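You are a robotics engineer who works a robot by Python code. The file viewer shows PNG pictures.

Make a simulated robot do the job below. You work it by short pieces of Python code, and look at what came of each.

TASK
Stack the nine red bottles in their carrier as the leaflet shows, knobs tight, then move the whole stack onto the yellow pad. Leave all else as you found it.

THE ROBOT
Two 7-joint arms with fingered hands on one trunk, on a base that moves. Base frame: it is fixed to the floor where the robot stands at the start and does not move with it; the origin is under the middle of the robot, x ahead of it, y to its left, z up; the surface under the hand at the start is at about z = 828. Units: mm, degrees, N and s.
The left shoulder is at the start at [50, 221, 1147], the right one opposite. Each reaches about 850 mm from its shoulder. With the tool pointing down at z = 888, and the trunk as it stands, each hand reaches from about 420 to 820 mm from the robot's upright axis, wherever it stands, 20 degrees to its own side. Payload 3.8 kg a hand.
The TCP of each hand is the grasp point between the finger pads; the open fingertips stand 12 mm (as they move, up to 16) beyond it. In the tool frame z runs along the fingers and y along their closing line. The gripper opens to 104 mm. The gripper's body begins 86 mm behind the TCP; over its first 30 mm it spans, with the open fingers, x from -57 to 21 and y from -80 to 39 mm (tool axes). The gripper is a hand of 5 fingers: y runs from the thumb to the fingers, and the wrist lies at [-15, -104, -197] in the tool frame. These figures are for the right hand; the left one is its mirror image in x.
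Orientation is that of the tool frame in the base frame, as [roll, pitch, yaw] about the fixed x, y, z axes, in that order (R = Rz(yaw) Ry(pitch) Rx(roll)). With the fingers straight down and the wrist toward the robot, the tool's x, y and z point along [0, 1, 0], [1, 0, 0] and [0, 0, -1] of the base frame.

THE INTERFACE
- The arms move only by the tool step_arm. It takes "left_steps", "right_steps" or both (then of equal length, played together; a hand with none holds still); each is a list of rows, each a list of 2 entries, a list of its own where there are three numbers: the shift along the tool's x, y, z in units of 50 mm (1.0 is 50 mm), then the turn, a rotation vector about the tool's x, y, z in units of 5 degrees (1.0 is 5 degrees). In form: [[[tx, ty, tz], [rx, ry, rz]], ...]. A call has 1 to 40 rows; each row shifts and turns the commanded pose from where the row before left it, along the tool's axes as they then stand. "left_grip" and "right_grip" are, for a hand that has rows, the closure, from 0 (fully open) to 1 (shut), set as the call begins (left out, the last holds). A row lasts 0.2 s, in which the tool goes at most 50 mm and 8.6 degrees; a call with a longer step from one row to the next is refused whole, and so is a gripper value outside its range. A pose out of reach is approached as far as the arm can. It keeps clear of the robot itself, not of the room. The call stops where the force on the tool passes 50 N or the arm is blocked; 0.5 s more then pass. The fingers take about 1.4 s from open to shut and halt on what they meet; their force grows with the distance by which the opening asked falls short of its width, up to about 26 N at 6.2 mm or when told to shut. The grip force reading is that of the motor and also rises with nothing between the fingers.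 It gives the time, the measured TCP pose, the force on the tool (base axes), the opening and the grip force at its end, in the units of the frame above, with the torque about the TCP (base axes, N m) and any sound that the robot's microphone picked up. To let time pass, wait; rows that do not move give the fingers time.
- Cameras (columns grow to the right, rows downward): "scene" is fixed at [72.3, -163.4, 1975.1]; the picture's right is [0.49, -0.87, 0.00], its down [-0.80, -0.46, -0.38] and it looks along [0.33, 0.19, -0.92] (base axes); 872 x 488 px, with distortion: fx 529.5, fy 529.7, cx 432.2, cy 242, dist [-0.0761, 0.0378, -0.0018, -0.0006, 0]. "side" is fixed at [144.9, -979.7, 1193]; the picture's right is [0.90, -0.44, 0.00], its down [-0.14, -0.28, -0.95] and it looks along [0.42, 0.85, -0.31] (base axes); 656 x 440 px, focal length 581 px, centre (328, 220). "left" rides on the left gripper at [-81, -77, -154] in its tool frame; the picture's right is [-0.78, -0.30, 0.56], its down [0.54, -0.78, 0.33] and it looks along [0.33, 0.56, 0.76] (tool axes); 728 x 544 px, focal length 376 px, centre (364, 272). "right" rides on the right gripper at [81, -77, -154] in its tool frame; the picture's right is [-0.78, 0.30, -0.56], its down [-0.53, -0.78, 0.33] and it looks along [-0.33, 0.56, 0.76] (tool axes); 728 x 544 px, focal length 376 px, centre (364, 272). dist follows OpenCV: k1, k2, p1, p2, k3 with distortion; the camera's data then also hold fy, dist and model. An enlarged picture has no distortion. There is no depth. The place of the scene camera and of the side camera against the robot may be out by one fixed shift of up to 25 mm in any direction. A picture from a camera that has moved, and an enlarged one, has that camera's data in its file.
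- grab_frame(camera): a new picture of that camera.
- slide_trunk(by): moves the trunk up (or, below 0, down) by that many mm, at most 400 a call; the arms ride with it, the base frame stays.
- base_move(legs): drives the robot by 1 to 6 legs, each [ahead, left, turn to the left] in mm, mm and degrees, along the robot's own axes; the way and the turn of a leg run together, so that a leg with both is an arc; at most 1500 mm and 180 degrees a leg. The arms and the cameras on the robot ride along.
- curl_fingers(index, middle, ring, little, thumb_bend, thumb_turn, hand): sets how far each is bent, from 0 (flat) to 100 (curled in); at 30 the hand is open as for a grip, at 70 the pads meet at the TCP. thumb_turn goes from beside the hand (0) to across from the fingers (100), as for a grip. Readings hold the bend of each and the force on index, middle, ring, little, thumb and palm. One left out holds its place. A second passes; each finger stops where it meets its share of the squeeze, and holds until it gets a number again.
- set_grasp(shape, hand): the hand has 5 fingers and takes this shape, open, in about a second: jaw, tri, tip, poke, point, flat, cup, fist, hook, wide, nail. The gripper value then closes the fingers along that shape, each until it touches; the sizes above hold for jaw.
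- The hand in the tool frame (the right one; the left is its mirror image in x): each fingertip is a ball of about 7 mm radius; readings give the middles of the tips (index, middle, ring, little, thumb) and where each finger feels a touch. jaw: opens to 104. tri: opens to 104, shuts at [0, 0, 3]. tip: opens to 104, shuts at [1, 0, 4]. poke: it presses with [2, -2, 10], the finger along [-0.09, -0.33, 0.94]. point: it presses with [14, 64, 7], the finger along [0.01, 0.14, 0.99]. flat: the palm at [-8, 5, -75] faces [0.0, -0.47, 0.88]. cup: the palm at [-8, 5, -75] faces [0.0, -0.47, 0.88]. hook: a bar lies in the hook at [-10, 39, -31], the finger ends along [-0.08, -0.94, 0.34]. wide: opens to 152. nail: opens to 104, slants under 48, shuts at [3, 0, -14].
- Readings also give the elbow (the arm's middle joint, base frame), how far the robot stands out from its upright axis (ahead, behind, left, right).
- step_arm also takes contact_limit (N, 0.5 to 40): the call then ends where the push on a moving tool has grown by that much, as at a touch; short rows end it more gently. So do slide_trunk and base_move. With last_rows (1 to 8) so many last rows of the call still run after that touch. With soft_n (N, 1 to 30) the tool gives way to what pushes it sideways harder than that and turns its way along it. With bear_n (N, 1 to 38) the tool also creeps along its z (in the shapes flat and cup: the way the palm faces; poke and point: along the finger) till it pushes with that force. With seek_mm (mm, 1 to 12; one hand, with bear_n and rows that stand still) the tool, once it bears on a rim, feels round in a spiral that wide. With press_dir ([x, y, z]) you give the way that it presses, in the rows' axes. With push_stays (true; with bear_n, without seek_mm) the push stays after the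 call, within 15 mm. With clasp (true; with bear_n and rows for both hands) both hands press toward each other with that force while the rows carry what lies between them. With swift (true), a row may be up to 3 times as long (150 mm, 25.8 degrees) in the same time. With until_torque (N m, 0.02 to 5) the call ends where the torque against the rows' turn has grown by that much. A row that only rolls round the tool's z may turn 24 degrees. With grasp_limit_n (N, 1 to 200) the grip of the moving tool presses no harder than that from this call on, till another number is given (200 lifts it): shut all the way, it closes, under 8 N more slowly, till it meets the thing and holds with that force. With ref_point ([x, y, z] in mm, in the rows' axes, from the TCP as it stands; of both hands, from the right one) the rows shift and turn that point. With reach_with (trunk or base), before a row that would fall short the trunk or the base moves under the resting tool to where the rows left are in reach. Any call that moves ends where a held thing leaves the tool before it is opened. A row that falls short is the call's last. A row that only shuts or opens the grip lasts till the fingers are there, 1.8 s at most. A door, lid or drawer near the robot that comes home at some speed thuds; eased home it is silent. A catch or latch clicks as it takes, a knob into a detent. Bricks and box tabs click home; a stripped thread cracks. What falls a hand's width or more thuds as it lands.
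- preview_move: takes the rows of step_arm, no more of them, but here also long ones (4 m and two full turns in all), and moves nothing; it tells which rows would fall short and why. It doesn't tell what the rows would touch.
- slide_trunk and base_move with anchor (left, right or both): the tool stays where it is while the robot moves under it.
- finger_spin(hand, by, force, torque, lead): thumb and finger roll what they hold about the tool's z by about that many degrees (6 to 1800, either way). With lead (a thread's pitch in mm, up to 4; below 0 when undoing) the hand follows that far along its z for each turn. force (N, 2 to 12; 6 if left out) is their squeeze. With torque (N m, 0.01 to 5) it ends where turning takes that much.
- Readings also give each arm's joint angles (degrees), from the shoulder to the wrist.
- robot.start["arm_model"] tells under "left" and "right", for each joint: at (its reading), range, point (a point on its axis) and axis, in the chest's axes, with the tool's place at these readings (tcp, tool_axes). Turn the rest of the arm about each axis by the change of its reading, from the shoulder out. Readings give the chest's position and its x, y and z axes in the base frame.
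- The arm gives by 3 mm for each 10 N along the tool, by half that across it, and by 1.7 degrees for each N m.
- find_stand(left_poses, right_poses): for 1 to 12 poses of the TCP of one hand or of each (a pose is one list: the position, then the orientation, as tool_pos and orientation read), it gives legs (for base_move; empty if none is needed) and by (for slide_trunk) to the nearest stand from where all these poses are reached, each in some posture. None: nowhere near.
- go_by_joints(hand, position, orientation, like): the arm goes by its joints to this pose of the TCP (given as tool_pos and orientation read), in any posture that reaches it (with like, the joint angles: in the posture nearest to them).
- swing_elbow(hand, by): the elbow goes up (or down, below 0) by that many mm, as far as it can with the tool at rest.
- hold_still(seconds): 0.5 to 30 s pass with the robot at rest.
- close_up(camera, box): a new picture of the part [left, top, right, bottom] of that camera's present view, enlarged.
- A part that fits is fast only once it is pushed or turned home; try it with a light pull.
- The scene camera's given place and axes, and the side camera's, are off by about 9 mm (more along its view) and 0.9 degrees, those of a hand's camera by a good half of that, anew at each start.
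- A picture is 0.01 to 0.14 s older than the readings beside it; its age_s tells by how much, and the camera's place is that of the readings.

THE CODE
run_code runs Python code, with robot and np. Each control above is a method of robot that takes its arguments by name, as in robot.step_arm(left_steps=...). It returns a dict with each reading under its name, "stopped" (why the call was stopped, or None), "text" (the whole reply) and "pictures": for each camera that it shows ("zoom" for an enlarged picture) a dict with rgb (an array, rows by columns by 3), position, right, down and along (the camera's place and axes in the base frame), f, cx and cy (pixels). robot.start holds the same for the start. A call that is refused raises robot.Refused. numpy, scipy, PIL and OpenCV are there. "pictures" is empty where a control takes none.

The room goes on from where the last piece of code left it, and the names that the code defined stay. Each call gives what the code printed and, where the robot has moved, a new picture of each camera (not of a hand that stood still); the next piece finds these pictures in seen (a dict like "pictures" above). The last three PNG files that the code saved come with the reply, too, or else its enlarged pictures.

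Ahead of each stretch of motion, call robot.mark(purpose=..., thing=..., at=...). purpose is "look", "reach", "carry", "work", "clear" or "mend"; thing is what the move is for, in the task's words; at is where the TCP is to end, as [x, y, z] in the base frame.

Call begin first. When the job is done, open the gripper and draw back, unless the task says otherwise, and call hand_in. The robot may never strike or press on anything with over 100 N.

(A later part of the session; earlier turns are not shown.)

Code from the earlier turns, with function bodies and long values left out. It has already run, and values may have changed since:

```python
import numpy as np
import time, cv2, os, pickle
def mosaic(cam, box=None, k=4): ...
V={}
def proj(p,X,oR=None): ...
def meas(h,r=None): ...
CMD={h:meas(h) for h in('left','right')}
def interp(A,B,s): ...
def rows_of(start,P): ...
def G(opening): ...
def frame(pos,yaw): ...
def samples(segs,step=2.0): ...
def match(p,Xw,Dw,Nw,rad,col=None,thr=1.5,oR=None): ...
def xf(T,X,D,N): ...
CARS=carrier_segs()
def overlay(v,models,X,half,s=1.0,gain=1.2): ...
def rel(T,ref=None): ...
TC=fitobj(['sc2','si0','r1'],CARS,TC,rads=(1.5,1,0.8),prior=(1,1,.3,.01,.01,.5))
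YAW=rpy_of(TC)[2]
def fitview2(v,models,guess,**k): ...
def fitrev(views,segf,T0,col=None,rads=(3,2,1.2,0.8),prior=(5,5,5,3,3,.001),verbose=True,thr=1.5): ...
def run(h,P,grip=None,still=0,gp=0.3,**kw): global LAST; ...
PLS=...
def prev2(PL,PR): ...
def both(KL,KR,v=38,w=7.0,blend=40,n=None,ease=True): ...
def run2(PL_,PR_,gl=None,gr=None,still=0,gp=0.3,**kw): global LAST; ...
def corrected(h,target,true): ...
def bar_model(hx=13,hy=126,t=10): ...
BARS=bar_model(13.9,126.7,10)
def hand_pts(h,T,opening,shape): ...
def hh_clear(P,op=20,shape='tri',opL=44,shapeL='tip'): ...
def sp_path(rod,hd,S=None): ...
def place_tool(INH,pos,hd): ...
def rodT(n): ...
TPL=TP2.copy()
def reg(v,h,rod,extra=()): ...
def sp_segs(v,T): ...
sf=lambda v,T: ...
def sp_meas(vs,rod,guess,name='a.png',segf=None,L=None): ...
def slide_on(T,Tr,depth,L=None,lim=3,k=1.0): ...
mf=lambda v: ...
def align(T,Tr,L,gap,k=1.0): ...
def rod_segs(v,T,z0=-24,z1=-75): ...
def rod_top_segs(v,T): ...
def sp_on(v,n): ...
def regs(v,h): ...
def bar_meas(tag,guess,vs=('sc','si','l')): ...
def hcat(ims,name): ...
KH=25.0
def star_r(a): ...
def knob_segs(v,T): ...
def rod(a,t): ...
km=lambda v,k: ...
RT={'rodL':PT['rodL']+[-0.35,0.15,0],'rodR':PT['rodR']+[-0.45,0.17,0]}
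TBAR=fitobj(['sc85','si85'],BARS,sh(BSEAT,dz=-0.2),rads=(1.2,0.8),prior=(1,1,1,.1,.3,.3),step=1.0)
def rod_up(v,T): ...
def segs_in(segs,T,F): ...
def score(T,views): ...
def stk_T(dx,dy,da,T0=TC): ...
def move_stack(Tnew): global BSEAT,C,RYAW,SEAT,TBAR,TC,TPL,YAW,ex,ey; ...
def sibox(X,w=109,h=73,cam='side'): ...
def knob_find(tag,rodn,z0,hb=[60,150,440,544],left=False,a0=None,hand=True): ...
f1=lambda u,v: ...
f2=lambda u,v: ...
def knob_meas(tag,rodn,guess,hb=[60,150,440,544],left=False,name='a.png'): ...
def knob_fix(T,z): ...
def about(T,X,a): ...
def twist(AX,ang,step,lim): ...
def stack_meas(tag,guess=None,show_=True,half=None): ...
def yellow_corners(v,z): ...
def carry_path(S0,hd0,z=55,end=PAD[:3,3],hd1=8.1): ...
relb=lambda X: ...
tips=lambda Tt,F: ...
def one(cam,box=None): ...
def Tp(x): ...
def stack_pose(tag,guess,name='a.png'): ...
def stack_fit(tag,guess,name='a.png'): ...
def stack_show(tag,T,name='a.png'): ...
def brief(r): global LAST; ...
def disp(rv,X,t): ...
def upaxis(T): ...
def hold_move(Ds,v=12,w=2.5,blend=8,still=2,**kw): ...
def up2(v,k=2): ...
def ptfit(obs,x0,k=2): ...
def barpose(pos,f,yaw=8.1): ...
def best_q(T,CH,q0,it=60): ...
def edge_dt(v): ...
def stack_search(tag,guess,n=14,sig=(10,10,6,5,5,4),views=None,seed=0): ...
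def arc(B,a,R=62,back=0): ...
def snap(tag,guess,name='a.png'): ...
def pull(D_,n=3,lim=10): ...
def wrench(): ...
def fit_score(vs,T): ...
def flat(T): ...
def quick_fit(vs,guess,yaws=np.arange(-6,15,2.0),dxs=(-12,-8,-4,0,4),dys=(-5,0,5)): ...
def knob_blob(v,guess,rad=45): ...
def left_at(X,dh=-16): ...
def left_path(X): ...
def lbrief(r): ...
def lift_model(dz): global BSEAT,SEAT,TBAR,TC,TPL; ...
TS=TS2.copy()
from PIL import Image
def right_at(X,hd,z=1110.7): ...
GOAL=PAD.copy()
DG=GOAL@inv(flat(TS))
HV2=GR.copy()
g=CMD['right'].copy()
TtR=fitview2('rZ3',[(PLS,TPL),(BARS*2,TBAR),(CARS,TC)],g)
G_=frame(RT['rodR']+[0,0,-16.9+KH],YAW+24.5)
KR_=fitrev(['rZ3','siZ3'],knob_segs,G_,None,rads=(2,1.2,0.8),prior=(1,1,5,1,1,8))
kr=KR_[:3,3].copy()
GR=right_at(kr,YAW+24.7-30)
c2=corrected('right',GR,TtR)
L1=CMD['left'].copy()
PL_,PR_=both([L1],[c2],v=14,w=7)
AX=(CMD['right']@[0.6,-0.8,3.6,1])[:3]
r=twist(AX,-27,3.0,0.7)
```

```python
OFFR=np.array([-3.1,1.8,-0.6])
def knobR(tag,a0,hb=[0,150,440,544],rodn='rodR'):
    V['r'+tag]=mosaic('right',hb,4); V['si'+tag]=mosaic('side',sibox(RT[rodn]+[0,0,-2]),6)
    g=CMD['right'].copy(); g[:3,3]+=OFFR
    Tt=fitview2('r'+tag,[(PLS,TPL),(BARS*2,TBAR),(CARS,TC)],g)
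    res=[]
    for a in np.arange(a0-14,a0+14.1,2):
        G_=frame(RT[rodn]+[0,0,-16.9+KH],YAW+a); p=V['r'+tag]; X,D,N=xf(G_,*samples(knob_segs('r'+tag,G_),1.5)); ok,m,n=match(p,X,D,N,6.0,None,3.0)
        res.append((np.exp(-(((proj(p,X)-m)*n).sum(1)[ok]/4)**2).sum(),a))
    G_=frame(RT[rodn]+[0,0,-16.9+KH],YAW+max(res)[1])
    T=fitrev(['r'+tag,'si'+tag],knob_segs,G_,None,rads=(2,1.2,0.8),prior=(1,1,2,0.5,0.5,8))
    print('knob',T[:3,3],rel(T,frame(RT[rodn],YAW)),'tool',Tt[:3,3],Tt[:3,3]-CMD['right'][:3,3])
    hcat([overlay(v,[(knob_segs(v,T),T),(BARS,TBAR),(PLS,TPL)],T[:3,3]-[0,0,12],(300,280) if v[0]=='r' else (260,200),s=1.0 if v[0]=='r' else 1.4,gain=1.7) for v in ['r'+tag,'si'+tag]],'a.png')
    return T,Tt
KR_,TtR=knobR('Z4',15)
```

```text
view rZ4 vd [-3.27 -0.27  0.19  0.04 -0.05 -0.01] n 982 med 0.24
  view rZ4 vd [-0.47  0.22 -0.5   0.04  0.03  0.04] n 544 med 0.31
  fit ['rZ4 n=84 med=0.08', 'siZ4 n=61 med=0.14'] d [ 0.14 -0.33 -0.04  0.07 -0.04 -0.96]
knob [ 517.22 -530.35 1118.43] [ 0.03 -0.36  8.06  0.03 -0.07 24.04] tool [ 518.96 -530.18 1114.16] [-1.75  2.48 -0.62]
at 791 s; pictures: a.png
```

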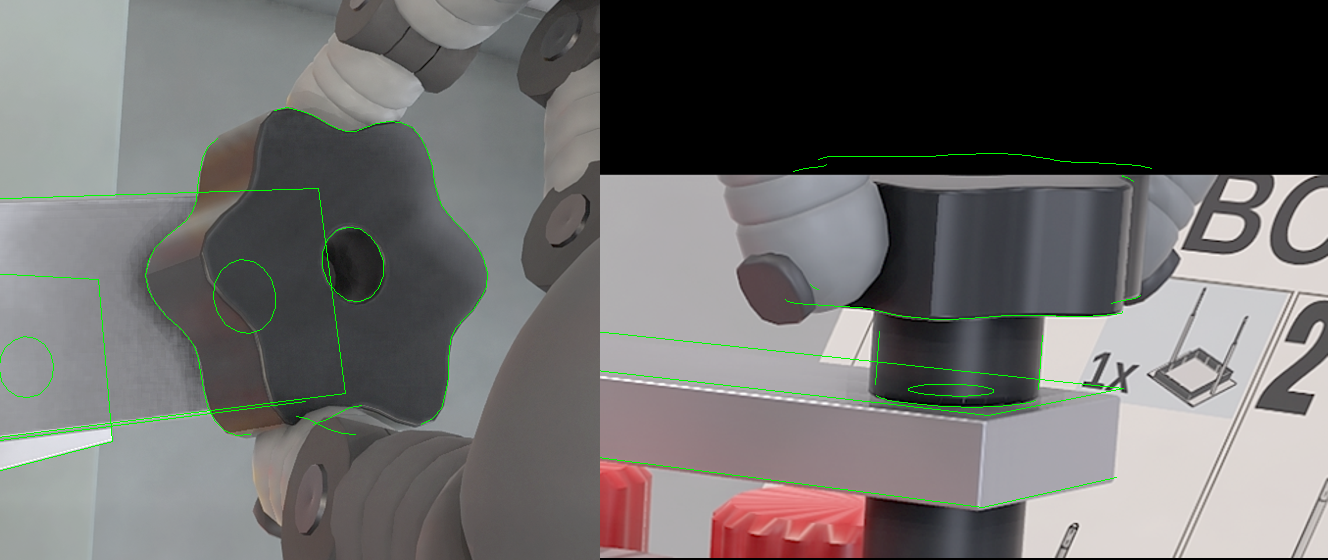

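```python
r=twist(AX,-14,2.0,0.28); LAST=r
print(r['left_ft_force'],r['left_torque'],r['left_finger forces'],r['stopped'])
KR_,TtR=knobR('Z5',20)
```

```text
t 793.9 stopped: stopped in row 7 (right hand): the torque grew by the amount asked; the commanded pose is now the measured one
  right [523.2, -531.0, 1113.6] [179.7, -0.6, 67.4] F [0.8, 1.4, -1.0] M [0.08, -0.1, 0.73] gap 26.5 gf 26.0 ff [33.7, 0.0, 0.0, 0.1, 32.7, 0.0] q [129.8, 21.2, -108.2, 105.2, -95.2, 89.7, -70.4]
   ["right joints allow a turn about the tool's z of: [110.0, -80.0]", 'stopped in row 7 (right hand): the torque grew by the amount asked; the commanded pose is now the measured one']
turned -10.3 [[6.2, 19.1, 3.7], [-9.0, -2.2, -58.6], [-25.0, -3.9, -65.8], [-37.4, -6.3, -70.6], [-11.6, -22.7, 0.9]] [[3.9, 17.6, 3.8], None, None, None, [-9.2, -18.8, 1.6]]
[1.1, -1.7, 0.6] [-0.01, -0.01, 0.04] [26.9, 0.1, 0.1, 0.1, 25.1, 0.0] stopped in row 7 (right hand): the torque grew by the amount asked; the commanded pose is now the measured one
  view rZ5 vd [-4.04 -0.23  1.18 -0.    0.12  0.05] n 701 med 0.21
  view rZ5 vd [-0.81  0.14 -0.47  0.04  0.07  0.03] n 400 med 0.27
  fit ['rZ5 n=87 med=0.06', 'siZ5 n=63 med=0.10'] d [ 0.22 -0.25 -0.05  0.12 -0.1   0.13]
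knob [ 517.31 -530.27 1118.42] [ 0.14 -0.3   8.05  0.02 -0.16 24.13] tool [ 519.86 -529.69 1113.59] [-0.71  3.07 -1.19]
at 794 s; pictures: scene, right, side, a.png
```

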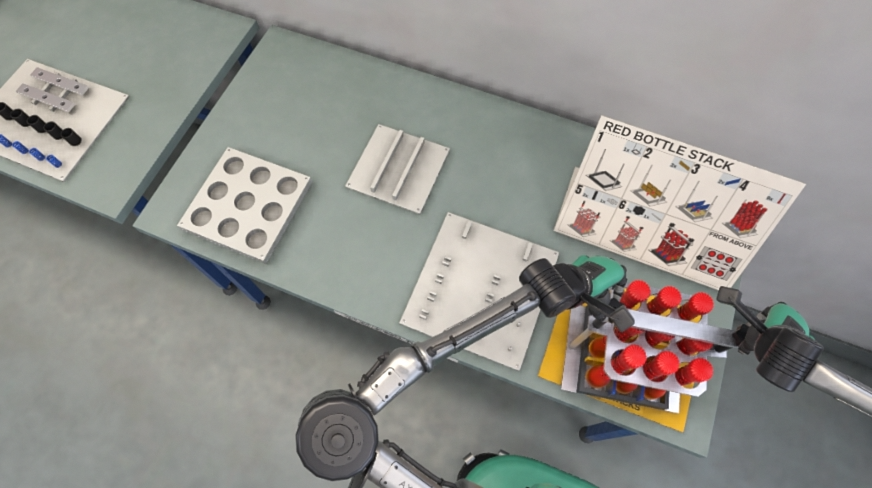

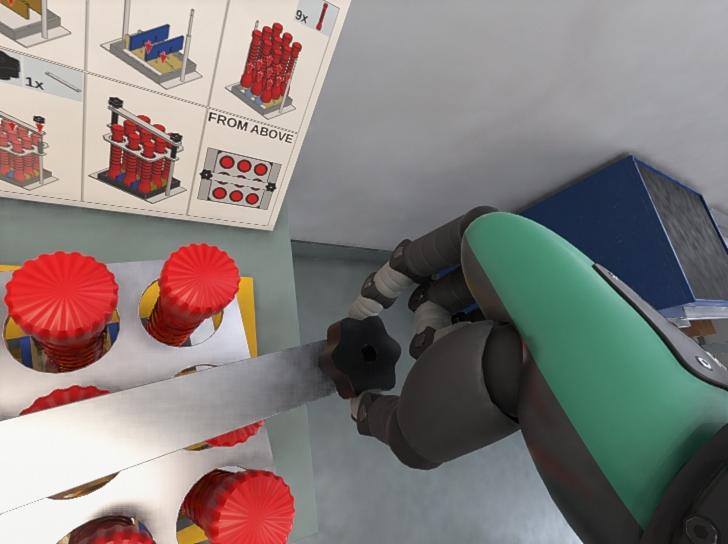

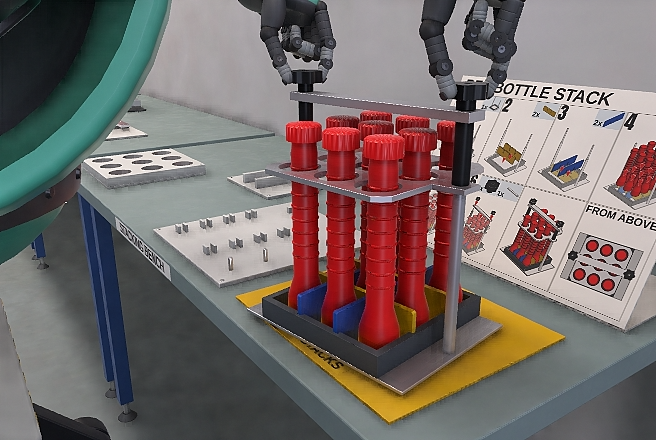

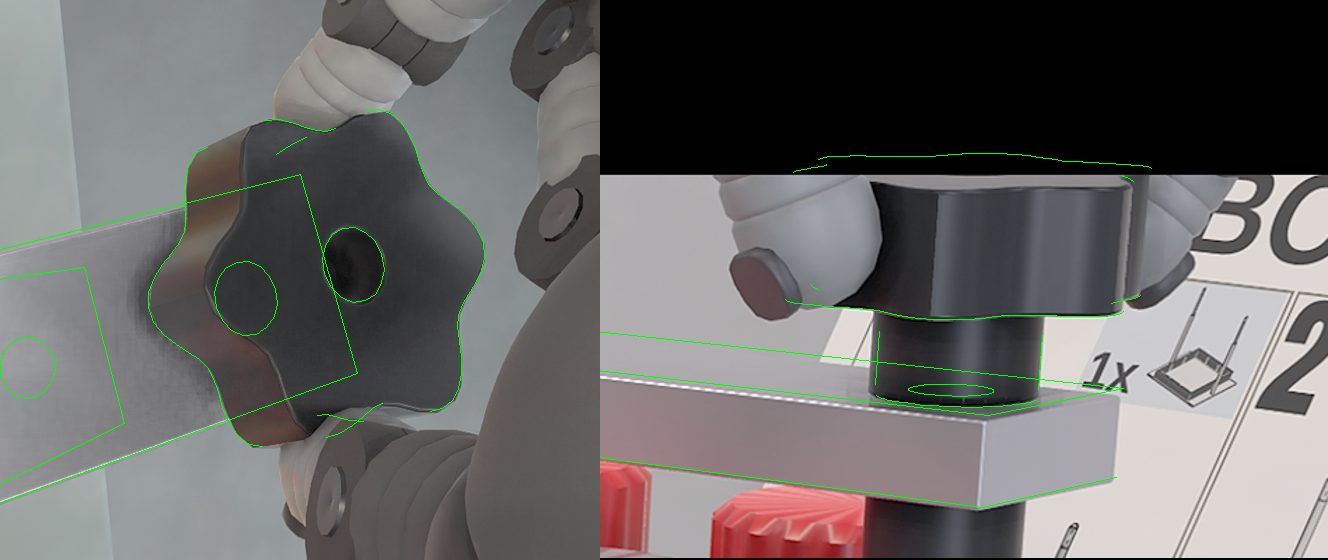

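```python
ks=list(V.keys()); print(len(ks)); print([(k,V[k]['rgb'].shape[:2]) for k in ks[-110:]])
```

```text
374
[('rK2c', (1575, 1759)), ('lK2c', (1199, 991)), ('siK2d', (438, 654)), ('rK2d', (1575, 1759)), ('lK2d', (1199, 991)), ('siK2e', (438, 654)), ('rK2e', (1575, 1759)), ('lK2e', (1199, 991)), ('si97', (1000, 850)), ('sc97', (958, 962)), ('siK2f', (438, 654)), ('rK2f', (1575, 1759)), ('siK2g', (438, 654)), ('rK2g', (1575, 1759)), ('si98', (1000, 850)), ('sc98', (958, 962)), ('si99', (1000, 850)), ('sc99', (958, 961)), ('siK1e', (438, 654)), ('rK1e', (1575, 1759)), ('siK1f', (438, 654)), ('rK1f', (1575, 1759)), ('si100', (1000, 850)), ('sc100', (958, 962)), ('siK1g', (438, 654)), ('rK1g', (1575, 1759)), ('si101', (1000, 850)), ('sc101', (958, 962)), ('siK1h', (438, 654)), ('rK1h', (1575, 1759)), ('scF', (498, 891)), ('scB', (512, 885)), ('rF', (899, 863)), ('sd', (580, 642)), ('si102', (1000, 850)), ('sc102', (958, 961)), ('siK2z', (438, 654)), ('r103', (1181, 1560)), ('r104', (1181, 1560)), ('si104', (438, 654)), ('r106', (1181, 1560)), ('si106', (1000, 850)), ('sc106', (958, 961)), ('si107', (440, 656)), ('sc107', (487, 872)), ('r107', (544, 728)), ('si108', (440, 656)), ('sc108', (487, 872)), ('r108', (544, 728)), ('si109', (440, 656)), ('sc109', (487, 872)), ('r109', (544, 728)), ('si110', (440, 656)), ('si111', (440, 656)), ('sc111', (487, 872)), ('r111', (544, 728)), ('si112', (440, 656)), ('sc112', (487, 872)), ('r112', (544, 728)), ('si113', (440, 656)), ('sc113', (487, 872)), ('r113', (544, 728)), ('si114', (440, 656)), ('sc114', (487, 872)), ('r114', (544, 728)), ('si115', (440, 656)), ('sc115', (487, 872)), ('r115', (544, 728)), ('z115', (440, 656)), ('si116', (440, 656)), ('sc116', (487, 872)), ('r116', (544, 728)), ('z116', (440, 656)), ('si117', (440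, 656)), ('sc117', (487, 872)), ('r117', (544, 728)), ('z117', (440, 656)), ('si118', (440, 656)), ('sc118', (487, 872)), ('r118', (544, 728)), ('z118', (440, 656)), ('si119', (440, 656)), ('sc120', (487, 872)), ('si121', (440, 656)), ('sc121', (487, 872)), ('z121', (440, 656)), ('r121', (544, 728)), ('z122', (440, 656)), ('l122', (544, 728)), ('si122', (440, 656)), ('z123', (440, 656)), ('l123', (544, 728)), ('si123', (440, 656)), ('z124', (440, 656)), ('l124', (544, 728)), ('si124', (440, 656)), ('siZ', (440, 656)), ('scZ', (487, 872)), ('rZ', (544, 728)), ('siZ1', (438, 654)), ('rZ1', (1775, 1759)), ('rZ2', (799, 1039)), ('siZ2', (509, 643)), ('lZ2', (544, 728)), ('siZ3', (438, 654)), ('rZ3', (1935, 1759)), ('rZ4', (1575, 1759)), ('siZ4', (438, 654)), ('rZ5', (1575, 1759)), ('siZ5', (438, 654))]
at 794 s; pictures: none, as the robot has not moved
```

```python
def rs(im,h=520,g=1.6): 
    im=np.clip(im.astype(float)*g,0,255).astype(np.uint8); return cv2.resize(im,(int(im.shape[1]*h/im.shape[0]),h),interpolation=cv2.INTER_AREA)
hcat([rs(V[k]['rgb'][300:1300,700:1700]) for k in ['rK1f','rK1g','rK1h']],'a.png')
hcat([rs(V[k]['rgb'],400) for k in ['siK1f','siK1g','siK1h']],'b.png')
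hcat([rs(V[k]['rgb'],450,1.3) for k in ['r107','r111','r121']],'c.png')
print([ (k,V[k].get('clock')) for k in ['rK1f','rK1g','rK1h']], V['rK1h'].keys())
```

```text
Traceback (most recent call last):
  File "code283", line 3, in <module>
    hcat([rs(V[k]['rgb'][300:1300,700:1700]) for k in ['rK1f','rK1g','rK1h']],'a.png')
    ~~~~^^^^^^^^^^^^^^^^^^^^^^^^^^^^^^^^^^^^^^^^^^^^^^^^^^^^^^^^^^^^^^^^^^^^^^^^^^^^^^
  File "code176", line 2, in hcat
    W_=sum(i.width for i in ims);H_=max(i.height for i in ims); o=Image.new('RGB',(W_,H_)); x=0
  File "code176", line 2, in <genexpr>
    W_=sum(i.width for i in ims);H_=max(i.height for i in ims); o=Image.new('RGB',(W_,H_)); x=0
           ^^^^^^^
AttributeError: 'numpy.ndarray' object has no attribute 'width'
at 794 s; pictures: none, as the robot has not moved
```

```python
def rs(im,h=520,g=1.6): 
    im=np.clip(im.astype(float)*g,0,255).astype(np.uint8); return Image.fromarray(cv2.resize(im,(int(im.shape[1]*h/im.shape[0]),h),interpolation=cv2.INTER_AREA))
hcat([rs(V[k]['rgb'][300:1300,700:1700]) for k in ['rK1f','rK1g','rK1h']],'a.png')
hcat([rs(V[k]['rgb'],400) for k in ['siK1f','siK1g','siK1h']],'b.png')
hcat([rs(V[k]['rgb'],450,1.3) for k in ['r107','r111','r121']],'c.png')
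print(V['rK1h'].keys())
```

```text
dict_keys(['rgb', 'position', 'right', 'down', 'along', 'f', 'cx', 'cy', 'cam', 'bl', 'vd'])
at 794 s; pictures: a.png, b.png, c.png
```

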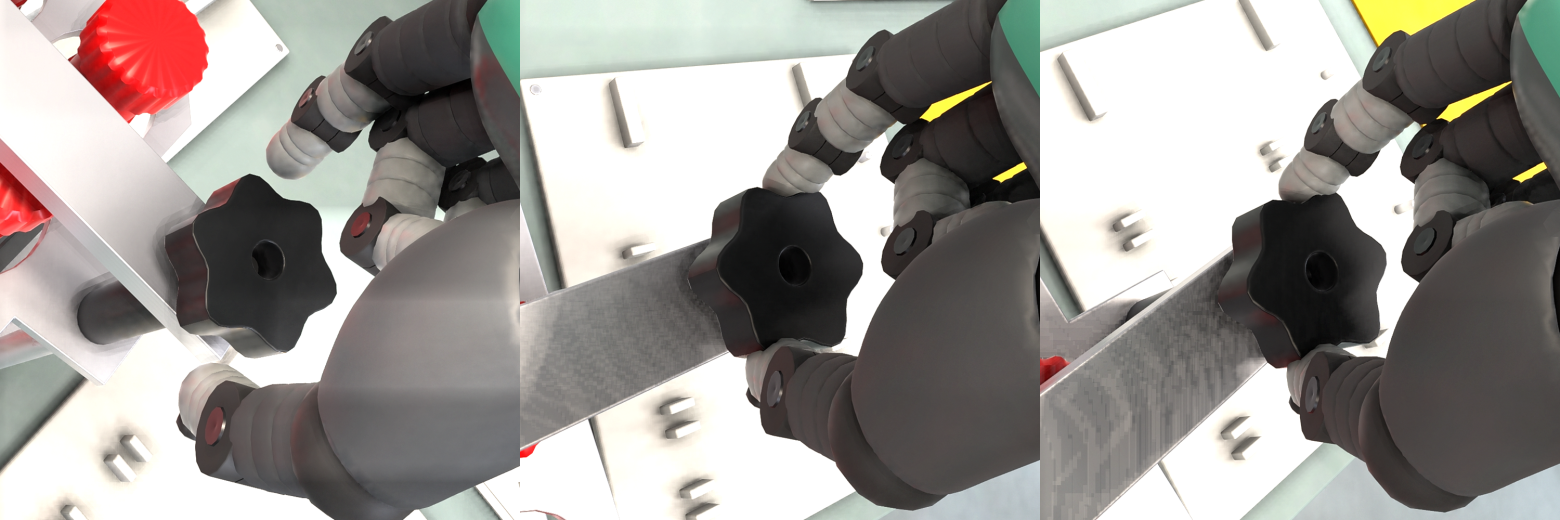

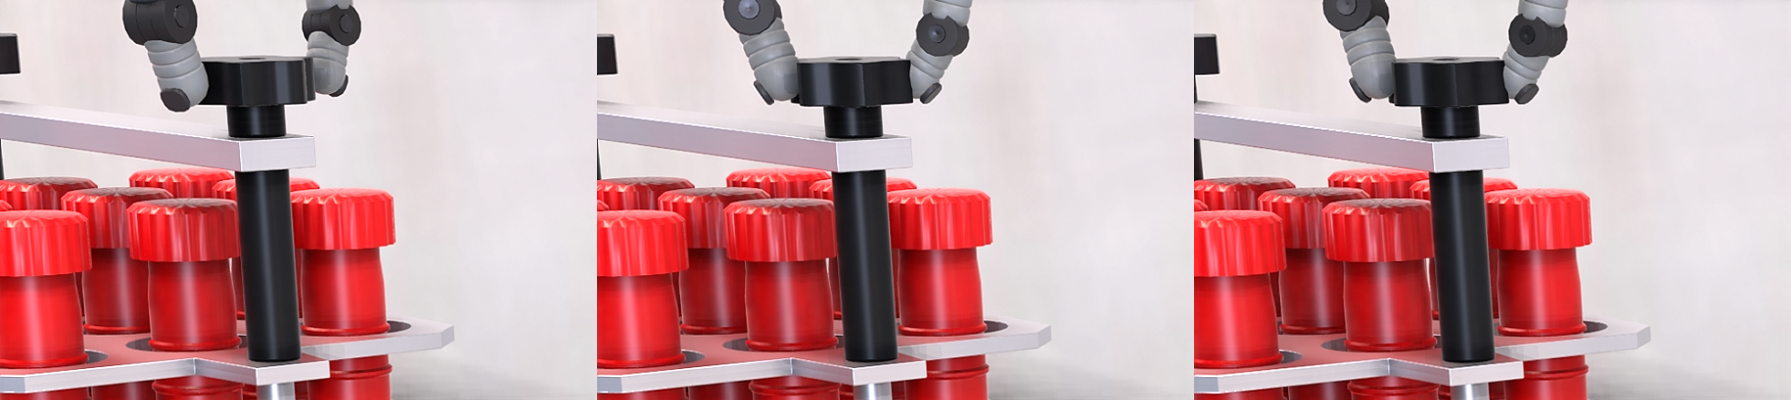

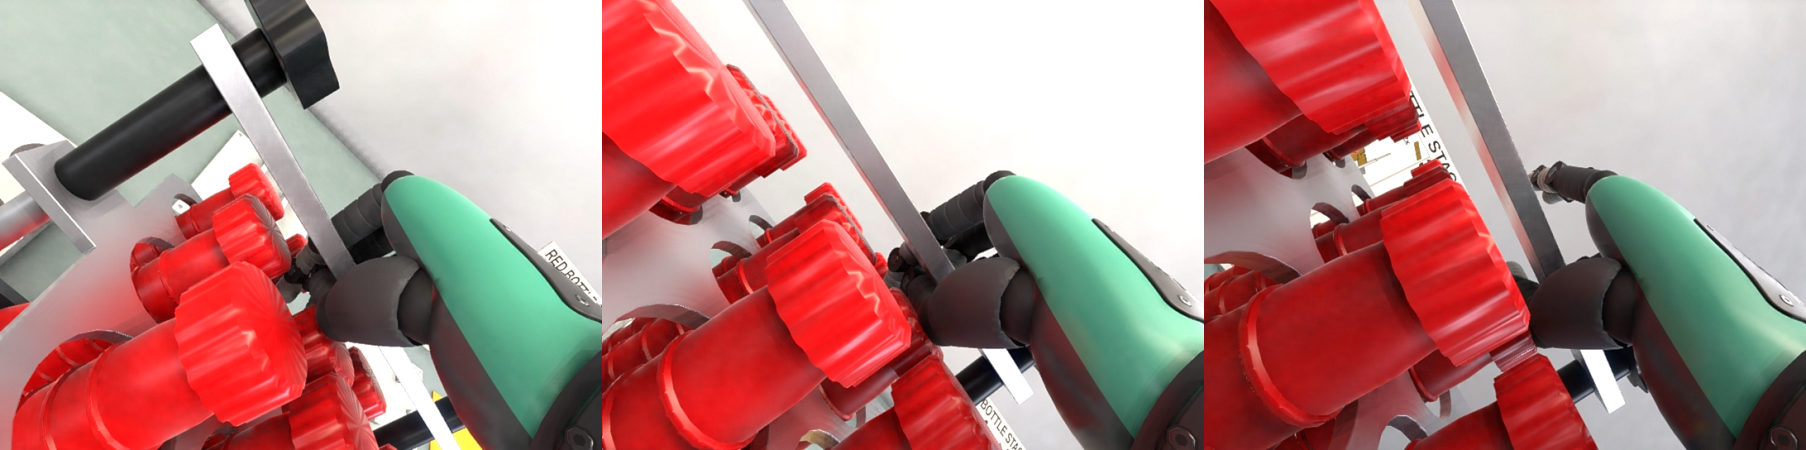

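```python
robot.mark(purpose='reach',thing='both knobs of the stack',at=[float(x) for x in CMD['right'][:3,3]])
S0=CMD['right'].copy(); n=7
P=[about(S0,AX,31*f) for f in np.cumsum([0.5,1,1,1,1,0.8,0.4])/5.7]
r=run('right',P,still=2,gp=0)
print(r['right_fingertips'],r['right_touch'],r['right_orientation'],r['left_mean force'] if 'left_mean force' in r else r['left_ft_force'])
```

```text
t 795.7 right [522.5, -534.1, 1114.2] meas-cmd [ 1.56 -1.73 -0.58] F [-0.9, -7.4, 2.4] M [-0.01, 0.16, 0.46] gap 25.1 ff [24.1, 0.1, 0.1, 0.1, 27.0, 0.0] q [128, 33, -106, 113, -101, 74, -98] []
[[0.0, 19.7, 4.1], [-9.0, -2.2, -58.6], [-25.0, -3.9, -65.8], [-37.4, -6.3, -70.6], [2.3, -25.1, 3.1]] [[-1.4, 17.7, 4.7], None, None, None, [3.6, -19.8, 3.0]] [179.7, 0.0, 97.8] [2.5, 0.77, -1.2]
at 796 s; pictures: scene, right, side
```

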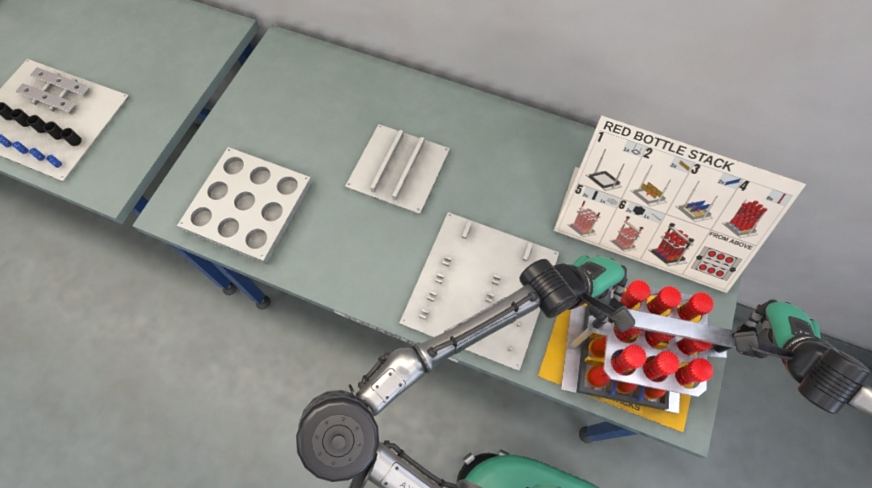

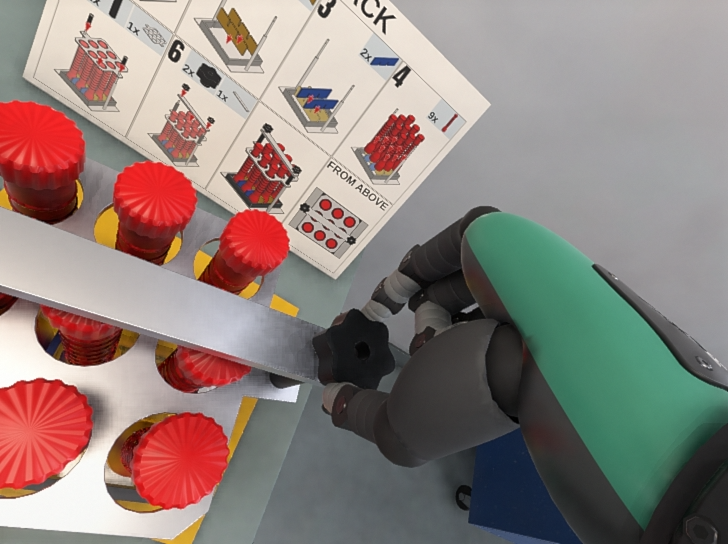

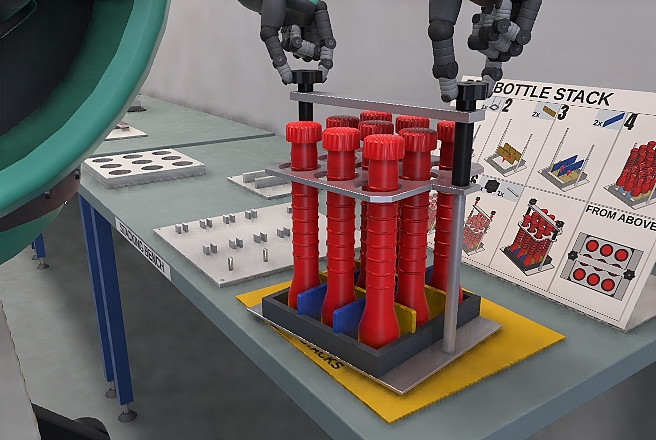

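```python
print(r.get('right_mean force'))
r=robot.hold_still(seconds=0.6); LAST=r
for h in('left','right'): print(h,r[h+'_tool_pos'],r[h+'_orientation'],r.get(h+'_mean force'),r[h+'_ft_force'],r[h+'_torque'],r[h+'_finger forces'],r[h+'_fingertips'][0],r[h+'_fingertips'][4],r[h+'_touch'][0],r[h+'_touch'][4])
print(r['text'].split('\n')[-3:])
KR_,TtR=knobR('Z6',24)
```

```text
[-1.32, -6.06, 1.48]
left [453.3, -310.7, 1113.3] [178.8, 25.3, 81.5] [2.59, 0.59, -0.9] [3.2, 1.7, 0.2] [0.03, 0.03, 0.06] [27.2, 0.0, 0.1, 0.0, 24.4, 0.0] [-0.4, 19.3, 3.9] [0.0, -22.9, 2.9] [-0.2, 16.7, 5.0] [0.1, -20.5, 3.3]
right [522.5, -534.1, 1114.2] [179.7, 0.0, 97.8] [-1.28, -6.44, 1.8] [-1.5, -6.5, 2.1] [-0.01, 0.12, 0.43] [24.1, 0.0, 0.0, 0.0, 27.0, 0.1] [0.0, 19.7, 4.1] [2.3, -25.1, 3.1] [-2.1, 17.1, 3.7] [1.2, -20.4, 3.0]
['stands out: [522.0, 350.0, 572.0, 421.0]', 'chest position: [40.2, -563.4, 1209.4]', 'chest axes: [[0.9882, 0.1292, -0.0824], [-0.1295, 0.9916, 0.001], [0.0818, 0.0097, 0.9966]]']
  view rZ6 vd [-2.9   0.89 -0.44  0.04 -0.1   0.  ] n 1005 med 0.17
  view rZ6 vd [ 0.12  1.65  0.7  -0.09  0.23  0.05] n 652 med 0.21
  fit ['rZ6 n=82 med=0.10', 'siZ6 n=56 med=0.16'] d [ 0.45 -0.39 -0.01  0.16 -0.07  2.05]
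knob [ 517.53 -530.41 1118.46] [ 0.31 -0.51  8.09  0.07 -0.16 24.05] tool [ 519.51 -531.95 1114.75] [-1.42  0.42 -0.03]
at 796 s; pictures: scene, side, a.png
```

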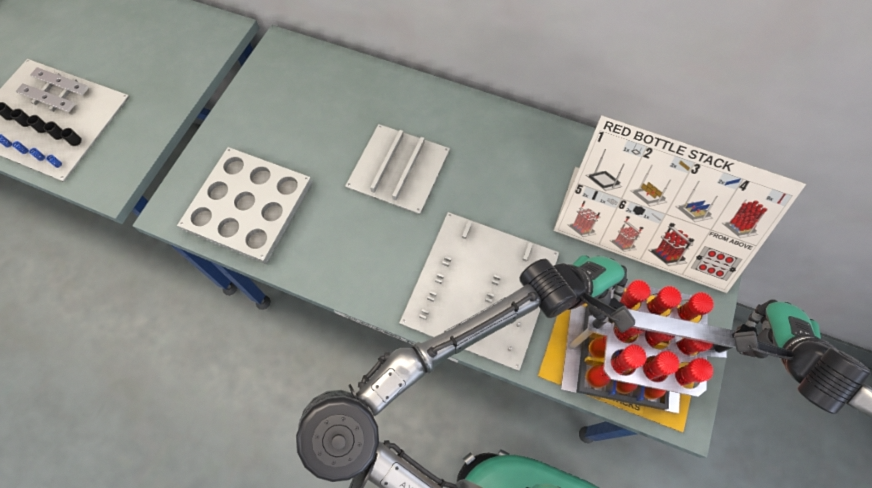

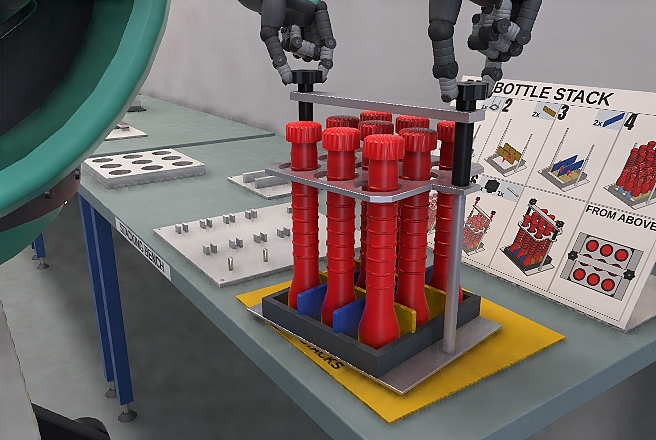

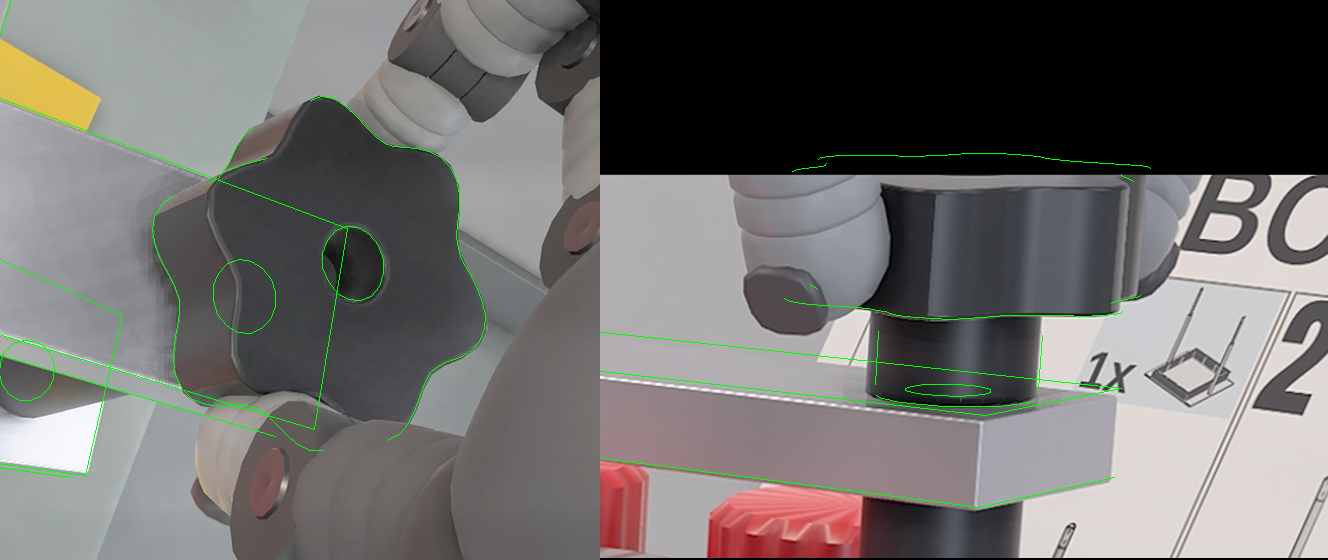

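```python
S0=CMD['right'].copy(); T1=about(S0,AX,4.2); T1[:3,3]+=[-1.0,0.6,0]
r=run('right',[S0,S0,interp(S0,T1,0.5),T1],grip=G(40),still=1,gp=0)
print(r['right_fingertips'],r['right_orientation'],r.get('right_mean force'),r['left_ft_force'])
KR_,TtR=knobR('Z7',24)
print(rel(TtR,right_at(KR_[:3,3],YAW+rel(KR_,frame(RT['rodR'],YAW))[5]-30)))
```

```text
t 799.6 right [522.3, -529.9, 1113.8] meas-cmd [ 2.33  1.8  -0.98] F [-0.5, 0.5, 0.2] M [0.01, -0.02, -0.02] gap 39.8 ff [0.0, 0.0, 0.0, 0.0, 0.0, 0.0] q [127, 34, -106, 113, -101, 72, -101] []
[[-0.1, 27.6, 4.0], [-9.0, -2.9, -47.6], [-25.3, -7.1, -56.1], [-37.3, -8.0, -61.7], [0.6, -27.9, 2.2]] [179.7, -0.2, 101.2] None [2.5, -1.9, -0.3]
  view rZ7 vd [-3.15  1.46  0.15  0.06 -0.07  0.12] n 1072 med 0.19
  view rZ7 vd [-0.13  1.45  0.73 -0.03  0.08  0.2 ] n 605 med 0.25
  fit ['rZ7 n=88 med=0.09', 'siZ7 n=58 med=0.11'] d [ 0.24 -0.28 -0.    0.16 -0.14  0.67]
knob [ 517.32 -530.3  1118.47] [ 0.14 -0.34  8.1   0.02 -0.21 24.67] tool [ 518.8  -528.41 1114.4 ] [-1.17  3.29 -0.38]
[ 1.52  1.05  0.   -0.47  0.13  1.34]
at 800 s; pictures: scene, right, side, a.png
```

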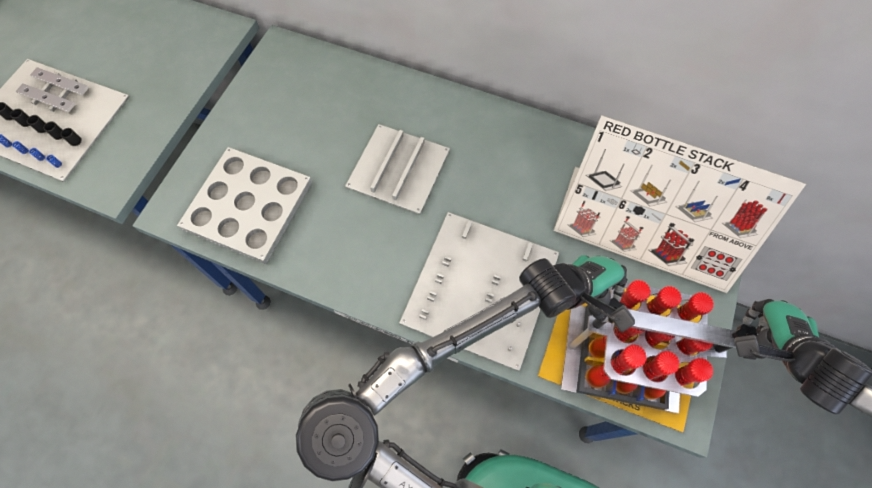

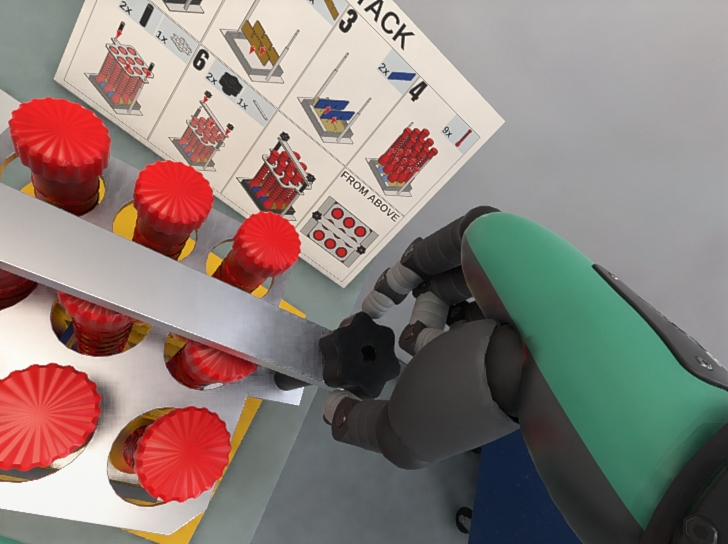

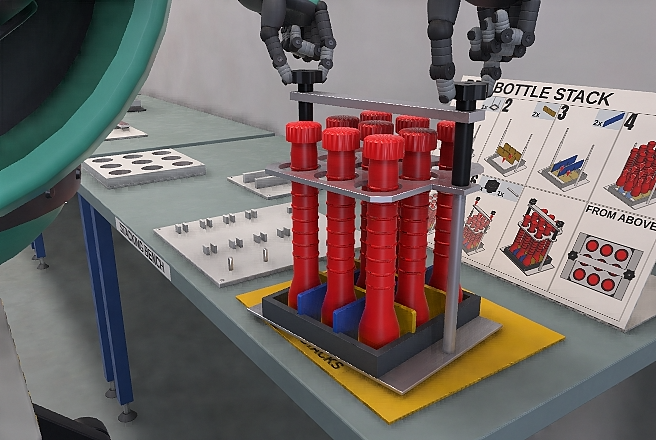

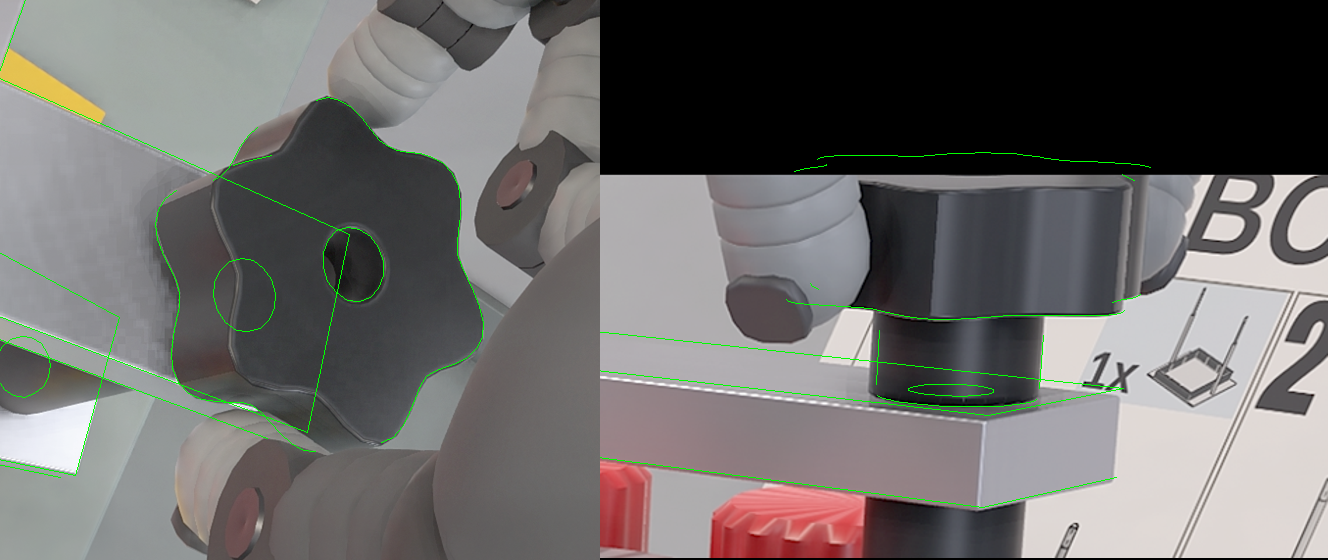

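```python
kr=KR_[:3,3].copy(); GR=right_at(kr,YAW+24.67-30); c2=corrected('right',GR,TtR)
r=run('right',[c2,c2],grip=1.0,still=5,gp=0)
print(r['right_fingertips'],r['right_touch'],r.get('right_mean force'),r.get('left_mean force'),r['left_finger forces'])
ok=(not r['stopped']) and min(r['right_finger forces'][0],r['right_finger forces'][4])>20 and np.linalg.norm(r['right_mean force'])<4
if ok:
    CMD['right']=meas('right')*0+CMD['right']
    robot.mark(purpose='carry',thing='the whole stack, to the middle of the yellow pad',at=[float(x) for x in (DG@CMD['right'])[:3,3]])
    def upz(dz): 
        U=np.eye(4); U[2,3]=dz; return U
    L0=CMD['left'].copy(); R0=CMD['right'].copy()
    zs=[1.5,3.5,6,8.5,10.5,12]
    r=run2([upz(z)@L0 for z in zs],[upz(z)@R0 for z in zs],still=2,gp=0)
    print(r['left_fingertips'][0],r['left_fingertips'][4],r['right_fingertips'][0],r['right_fingertips'][4])
```

```text
t 801.5 right [521.2, -531.8, 1113.9] meas-cmd [ 1.93  1.61 -0.88] F [-0.6, -2.0, 0.1] M [-0.01, -0.03, -0.11] gap 27.8 ff [23.6, 0.1, 0.0, 0.1, 24.7, 0.0] q [127, 34, -106, 114, -100, 72, -103] []
[[1.1, 22.0, 4.5], [-8.9, -3.4, -56.8], [-24.3, -6.2, -64.3], [-37.7, -6.3, -69.8], [0.6, -22.7, 2.8]] [[0.8, 17.8, 4.1], None, None, None, [0.2, -18.6, 2.8]] [-0.58, -0.43, 0.2] [2.33, -1.07, -0.43] [26.6, 0.0, 0.0, 0.1, 24.1, 0.1]
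 t 803.8 stopped None []
   left [454.4, -309.0, 1123.3] meas-cmd [ 3.85  1.46 -2.4 ] F [0.22, -0.27, -8.95] M [0.01, 0.04, 0.03] gap 21.7 ff [25.2, 0.0, 0.0, 0.1, 25.3, 0.0] q [-6, 108, 20, 123, 116, -44, 27]
   right [521.5, -532.3, 1125.0] meas-cmd [ 2.23  1.11 -1.78] F [-0.38, 0.2, -9.92] M [0.02, -0.1, -0.01] gap 26.6 ff [24.3, 0.0, 0.0, 0.0, 24.5, 0.0] q [128, 35, -104, 113, -99, 73, -105]
[0.1, 17.6, 4.3] [-0.1, -23.3, 3.9] [1.1, 22.0, 4.5] [2.1, -23.1, 3.6]
at 804 s; pictures: scene, right, left, side
```

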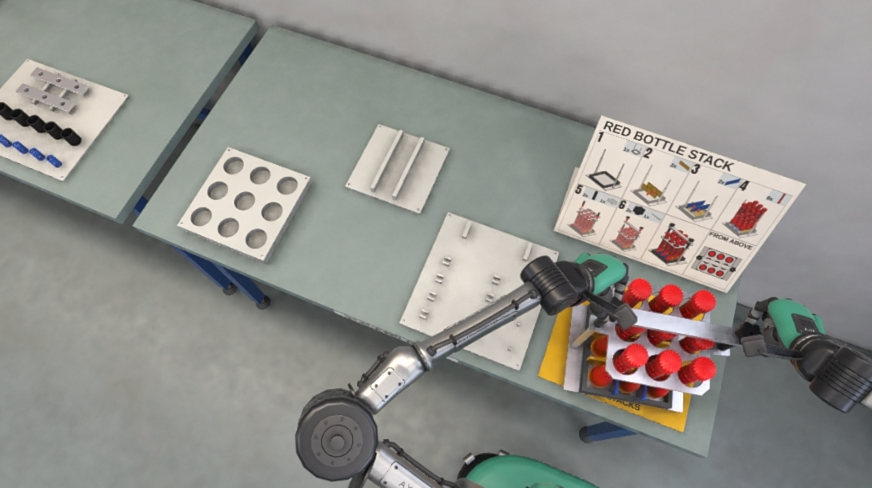

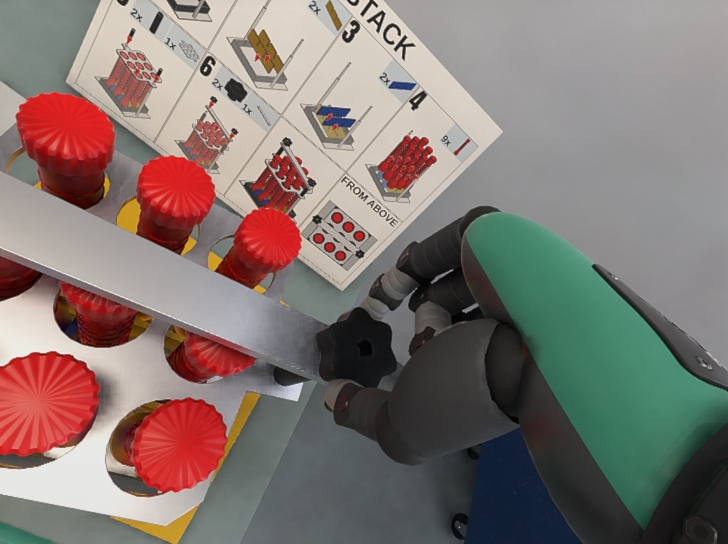

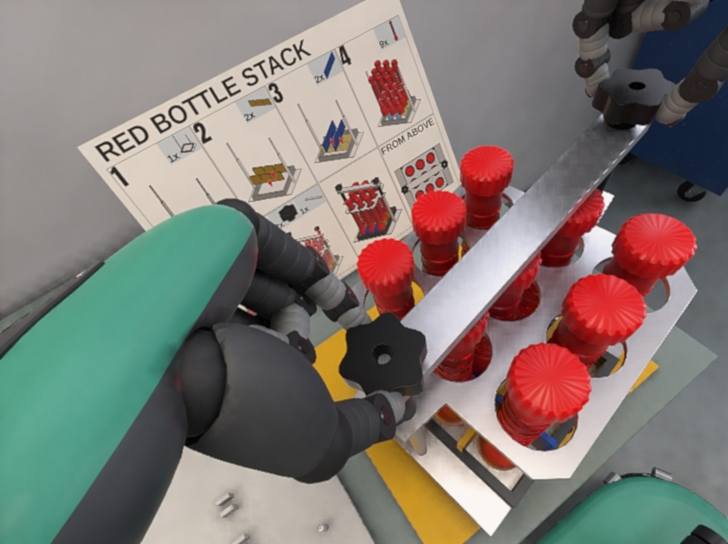

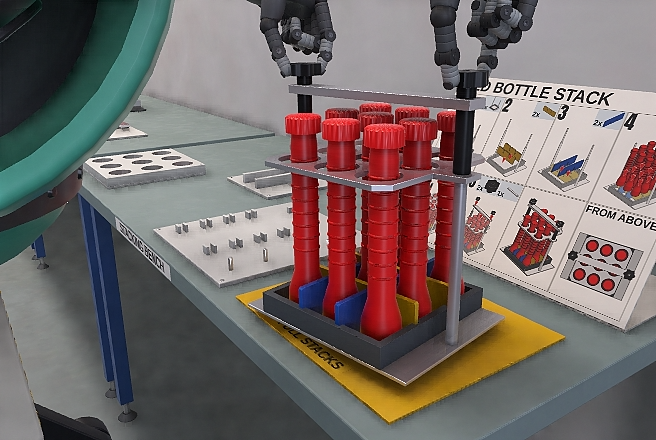

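```python
L1=CMD['left'].copy(); R1=CMD['right'].copy()
ang=np.degrees(np.arctan2(DG[1,0],DG[0,0]))
XL=(meas('left')@[0,-2.8,4,1])[:3]+CMD['left'][:3,3]-meas('left')[:3,3]; XR=(CMD['right']@[1.2,-0.6,4,1])[:3]
def hand_path(T0,X,Ktrue,fs,zs):
    out=[]
    for f,z in zip(fs,zs):
        Df=disp([0,0,ang*f],TS[:3,3],(GOAL[:3,3]-TS[:3,3])*[f,f,0]); t=(Df@[*Ktrue,1])[:3]-Ktrue
        out.append(disp([0,0,ang*f],X,t+[0,0,z])@T0)
    return out
fs=[0.04,0.14,0.29,0.46,0.63,0.78,0.9,0.97,1,1,1,1,1,1]
zs=[0,0,0,0,0,0,-0.5,-1.8,-3.6,-5.8,-8,-9.8,-11.3,-12.3]
PL_=hand_path(L1,XL,RT['rodL'],fs,zs); PR_=hand_path(R1,XR,RT['rodR'],fs,zs)
pv=robot.preview_move(left_steps=rows_of(L1,PL_),right_steps=rows_of(R1,PR_))['text'].split('\n')[0]; print(pv,ang,PL_[-1][:3,3],PR_[-1][:3,3])
if pv.startswith('every'):
    r=run2(PL_,PR_,still=3,gp=0)
    print(r['left_fingertips'][0],r['left_fingertips'][4],r['right_fingertips'][0],r['right_fingertips'][4])
    V['siY']=one('side'); V['scY']=one('scene',[440,215,830,433]); V['rY']=one('right')
    TS3=quick_fit(['scY','siY'],GOAL,yaws=np.arange(-2,3,2.0),dxs=(-4,0,4),dys=(-4,0,4)); stack_show('Y',TS3,'a.png')
```

```text
every row is in reach -9.883407054916962 [ 498.15 -302.69 1113.4 ] [ 528.62 -534.2  1114.48]
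 t 807.4 stopped None []
   left [502.3, -302.3, 1114.9] meas-cmd [4.15 0.39 1.5 ] F [1.23, -0.88, -5.08] M [0.01, 0.04, 0.0] gap 21.5 ff [26.8, 0.1, 0.0, 0.0, 25.0, 0.1] q [-28, 117, 35, 107, 136, -44, 1]
   right [530.1, -533.1, 1114.4] meas-cmd [ 1.48  1.1  -0.08] F [1.38, 0.58, -5.23] M [0.0, -0.05, 0.04] gap 27.1 ff [26.5, 0.1, 0.1, 0.0, 24.4, 0.0] q [127, 31, -106, 111, -100, 77, -95]
[0.1, 17.6, 4.3] [-0.1, -23.3, 3.9] [2.6, 22.6, 4.3] [2.1, -23.1, 3.6]
  fit ['scY n=1750 med=0.50', 'siY n=1906 med=0.65'] d [-0.02  0.    0.06 -0.01 -0.   -0.  ]
score 1920 vs pad [ 1.47  0.69  0.64  0.04 -0.3   0.32]
stack [ 512.36 -417.61  857.94] up [-0.01 -0.    1.  ] tilt 0.3 yaw 8.4 corners z [825.23 825.05 824.24 824.06]
bar centre [ 511.08 -417.82 1094.47] in tool [116.12 -13.23  24.77] tool z in bar [-0.01 -0.   -1.  ]
tips in bar [[  24.71 -116.48   15.28]
 [   0.21 -125.22   78.85]
 [ -20.8  -112.45   16.62]]
at 807 s; pictures: scene, right, left, side, a.png
```

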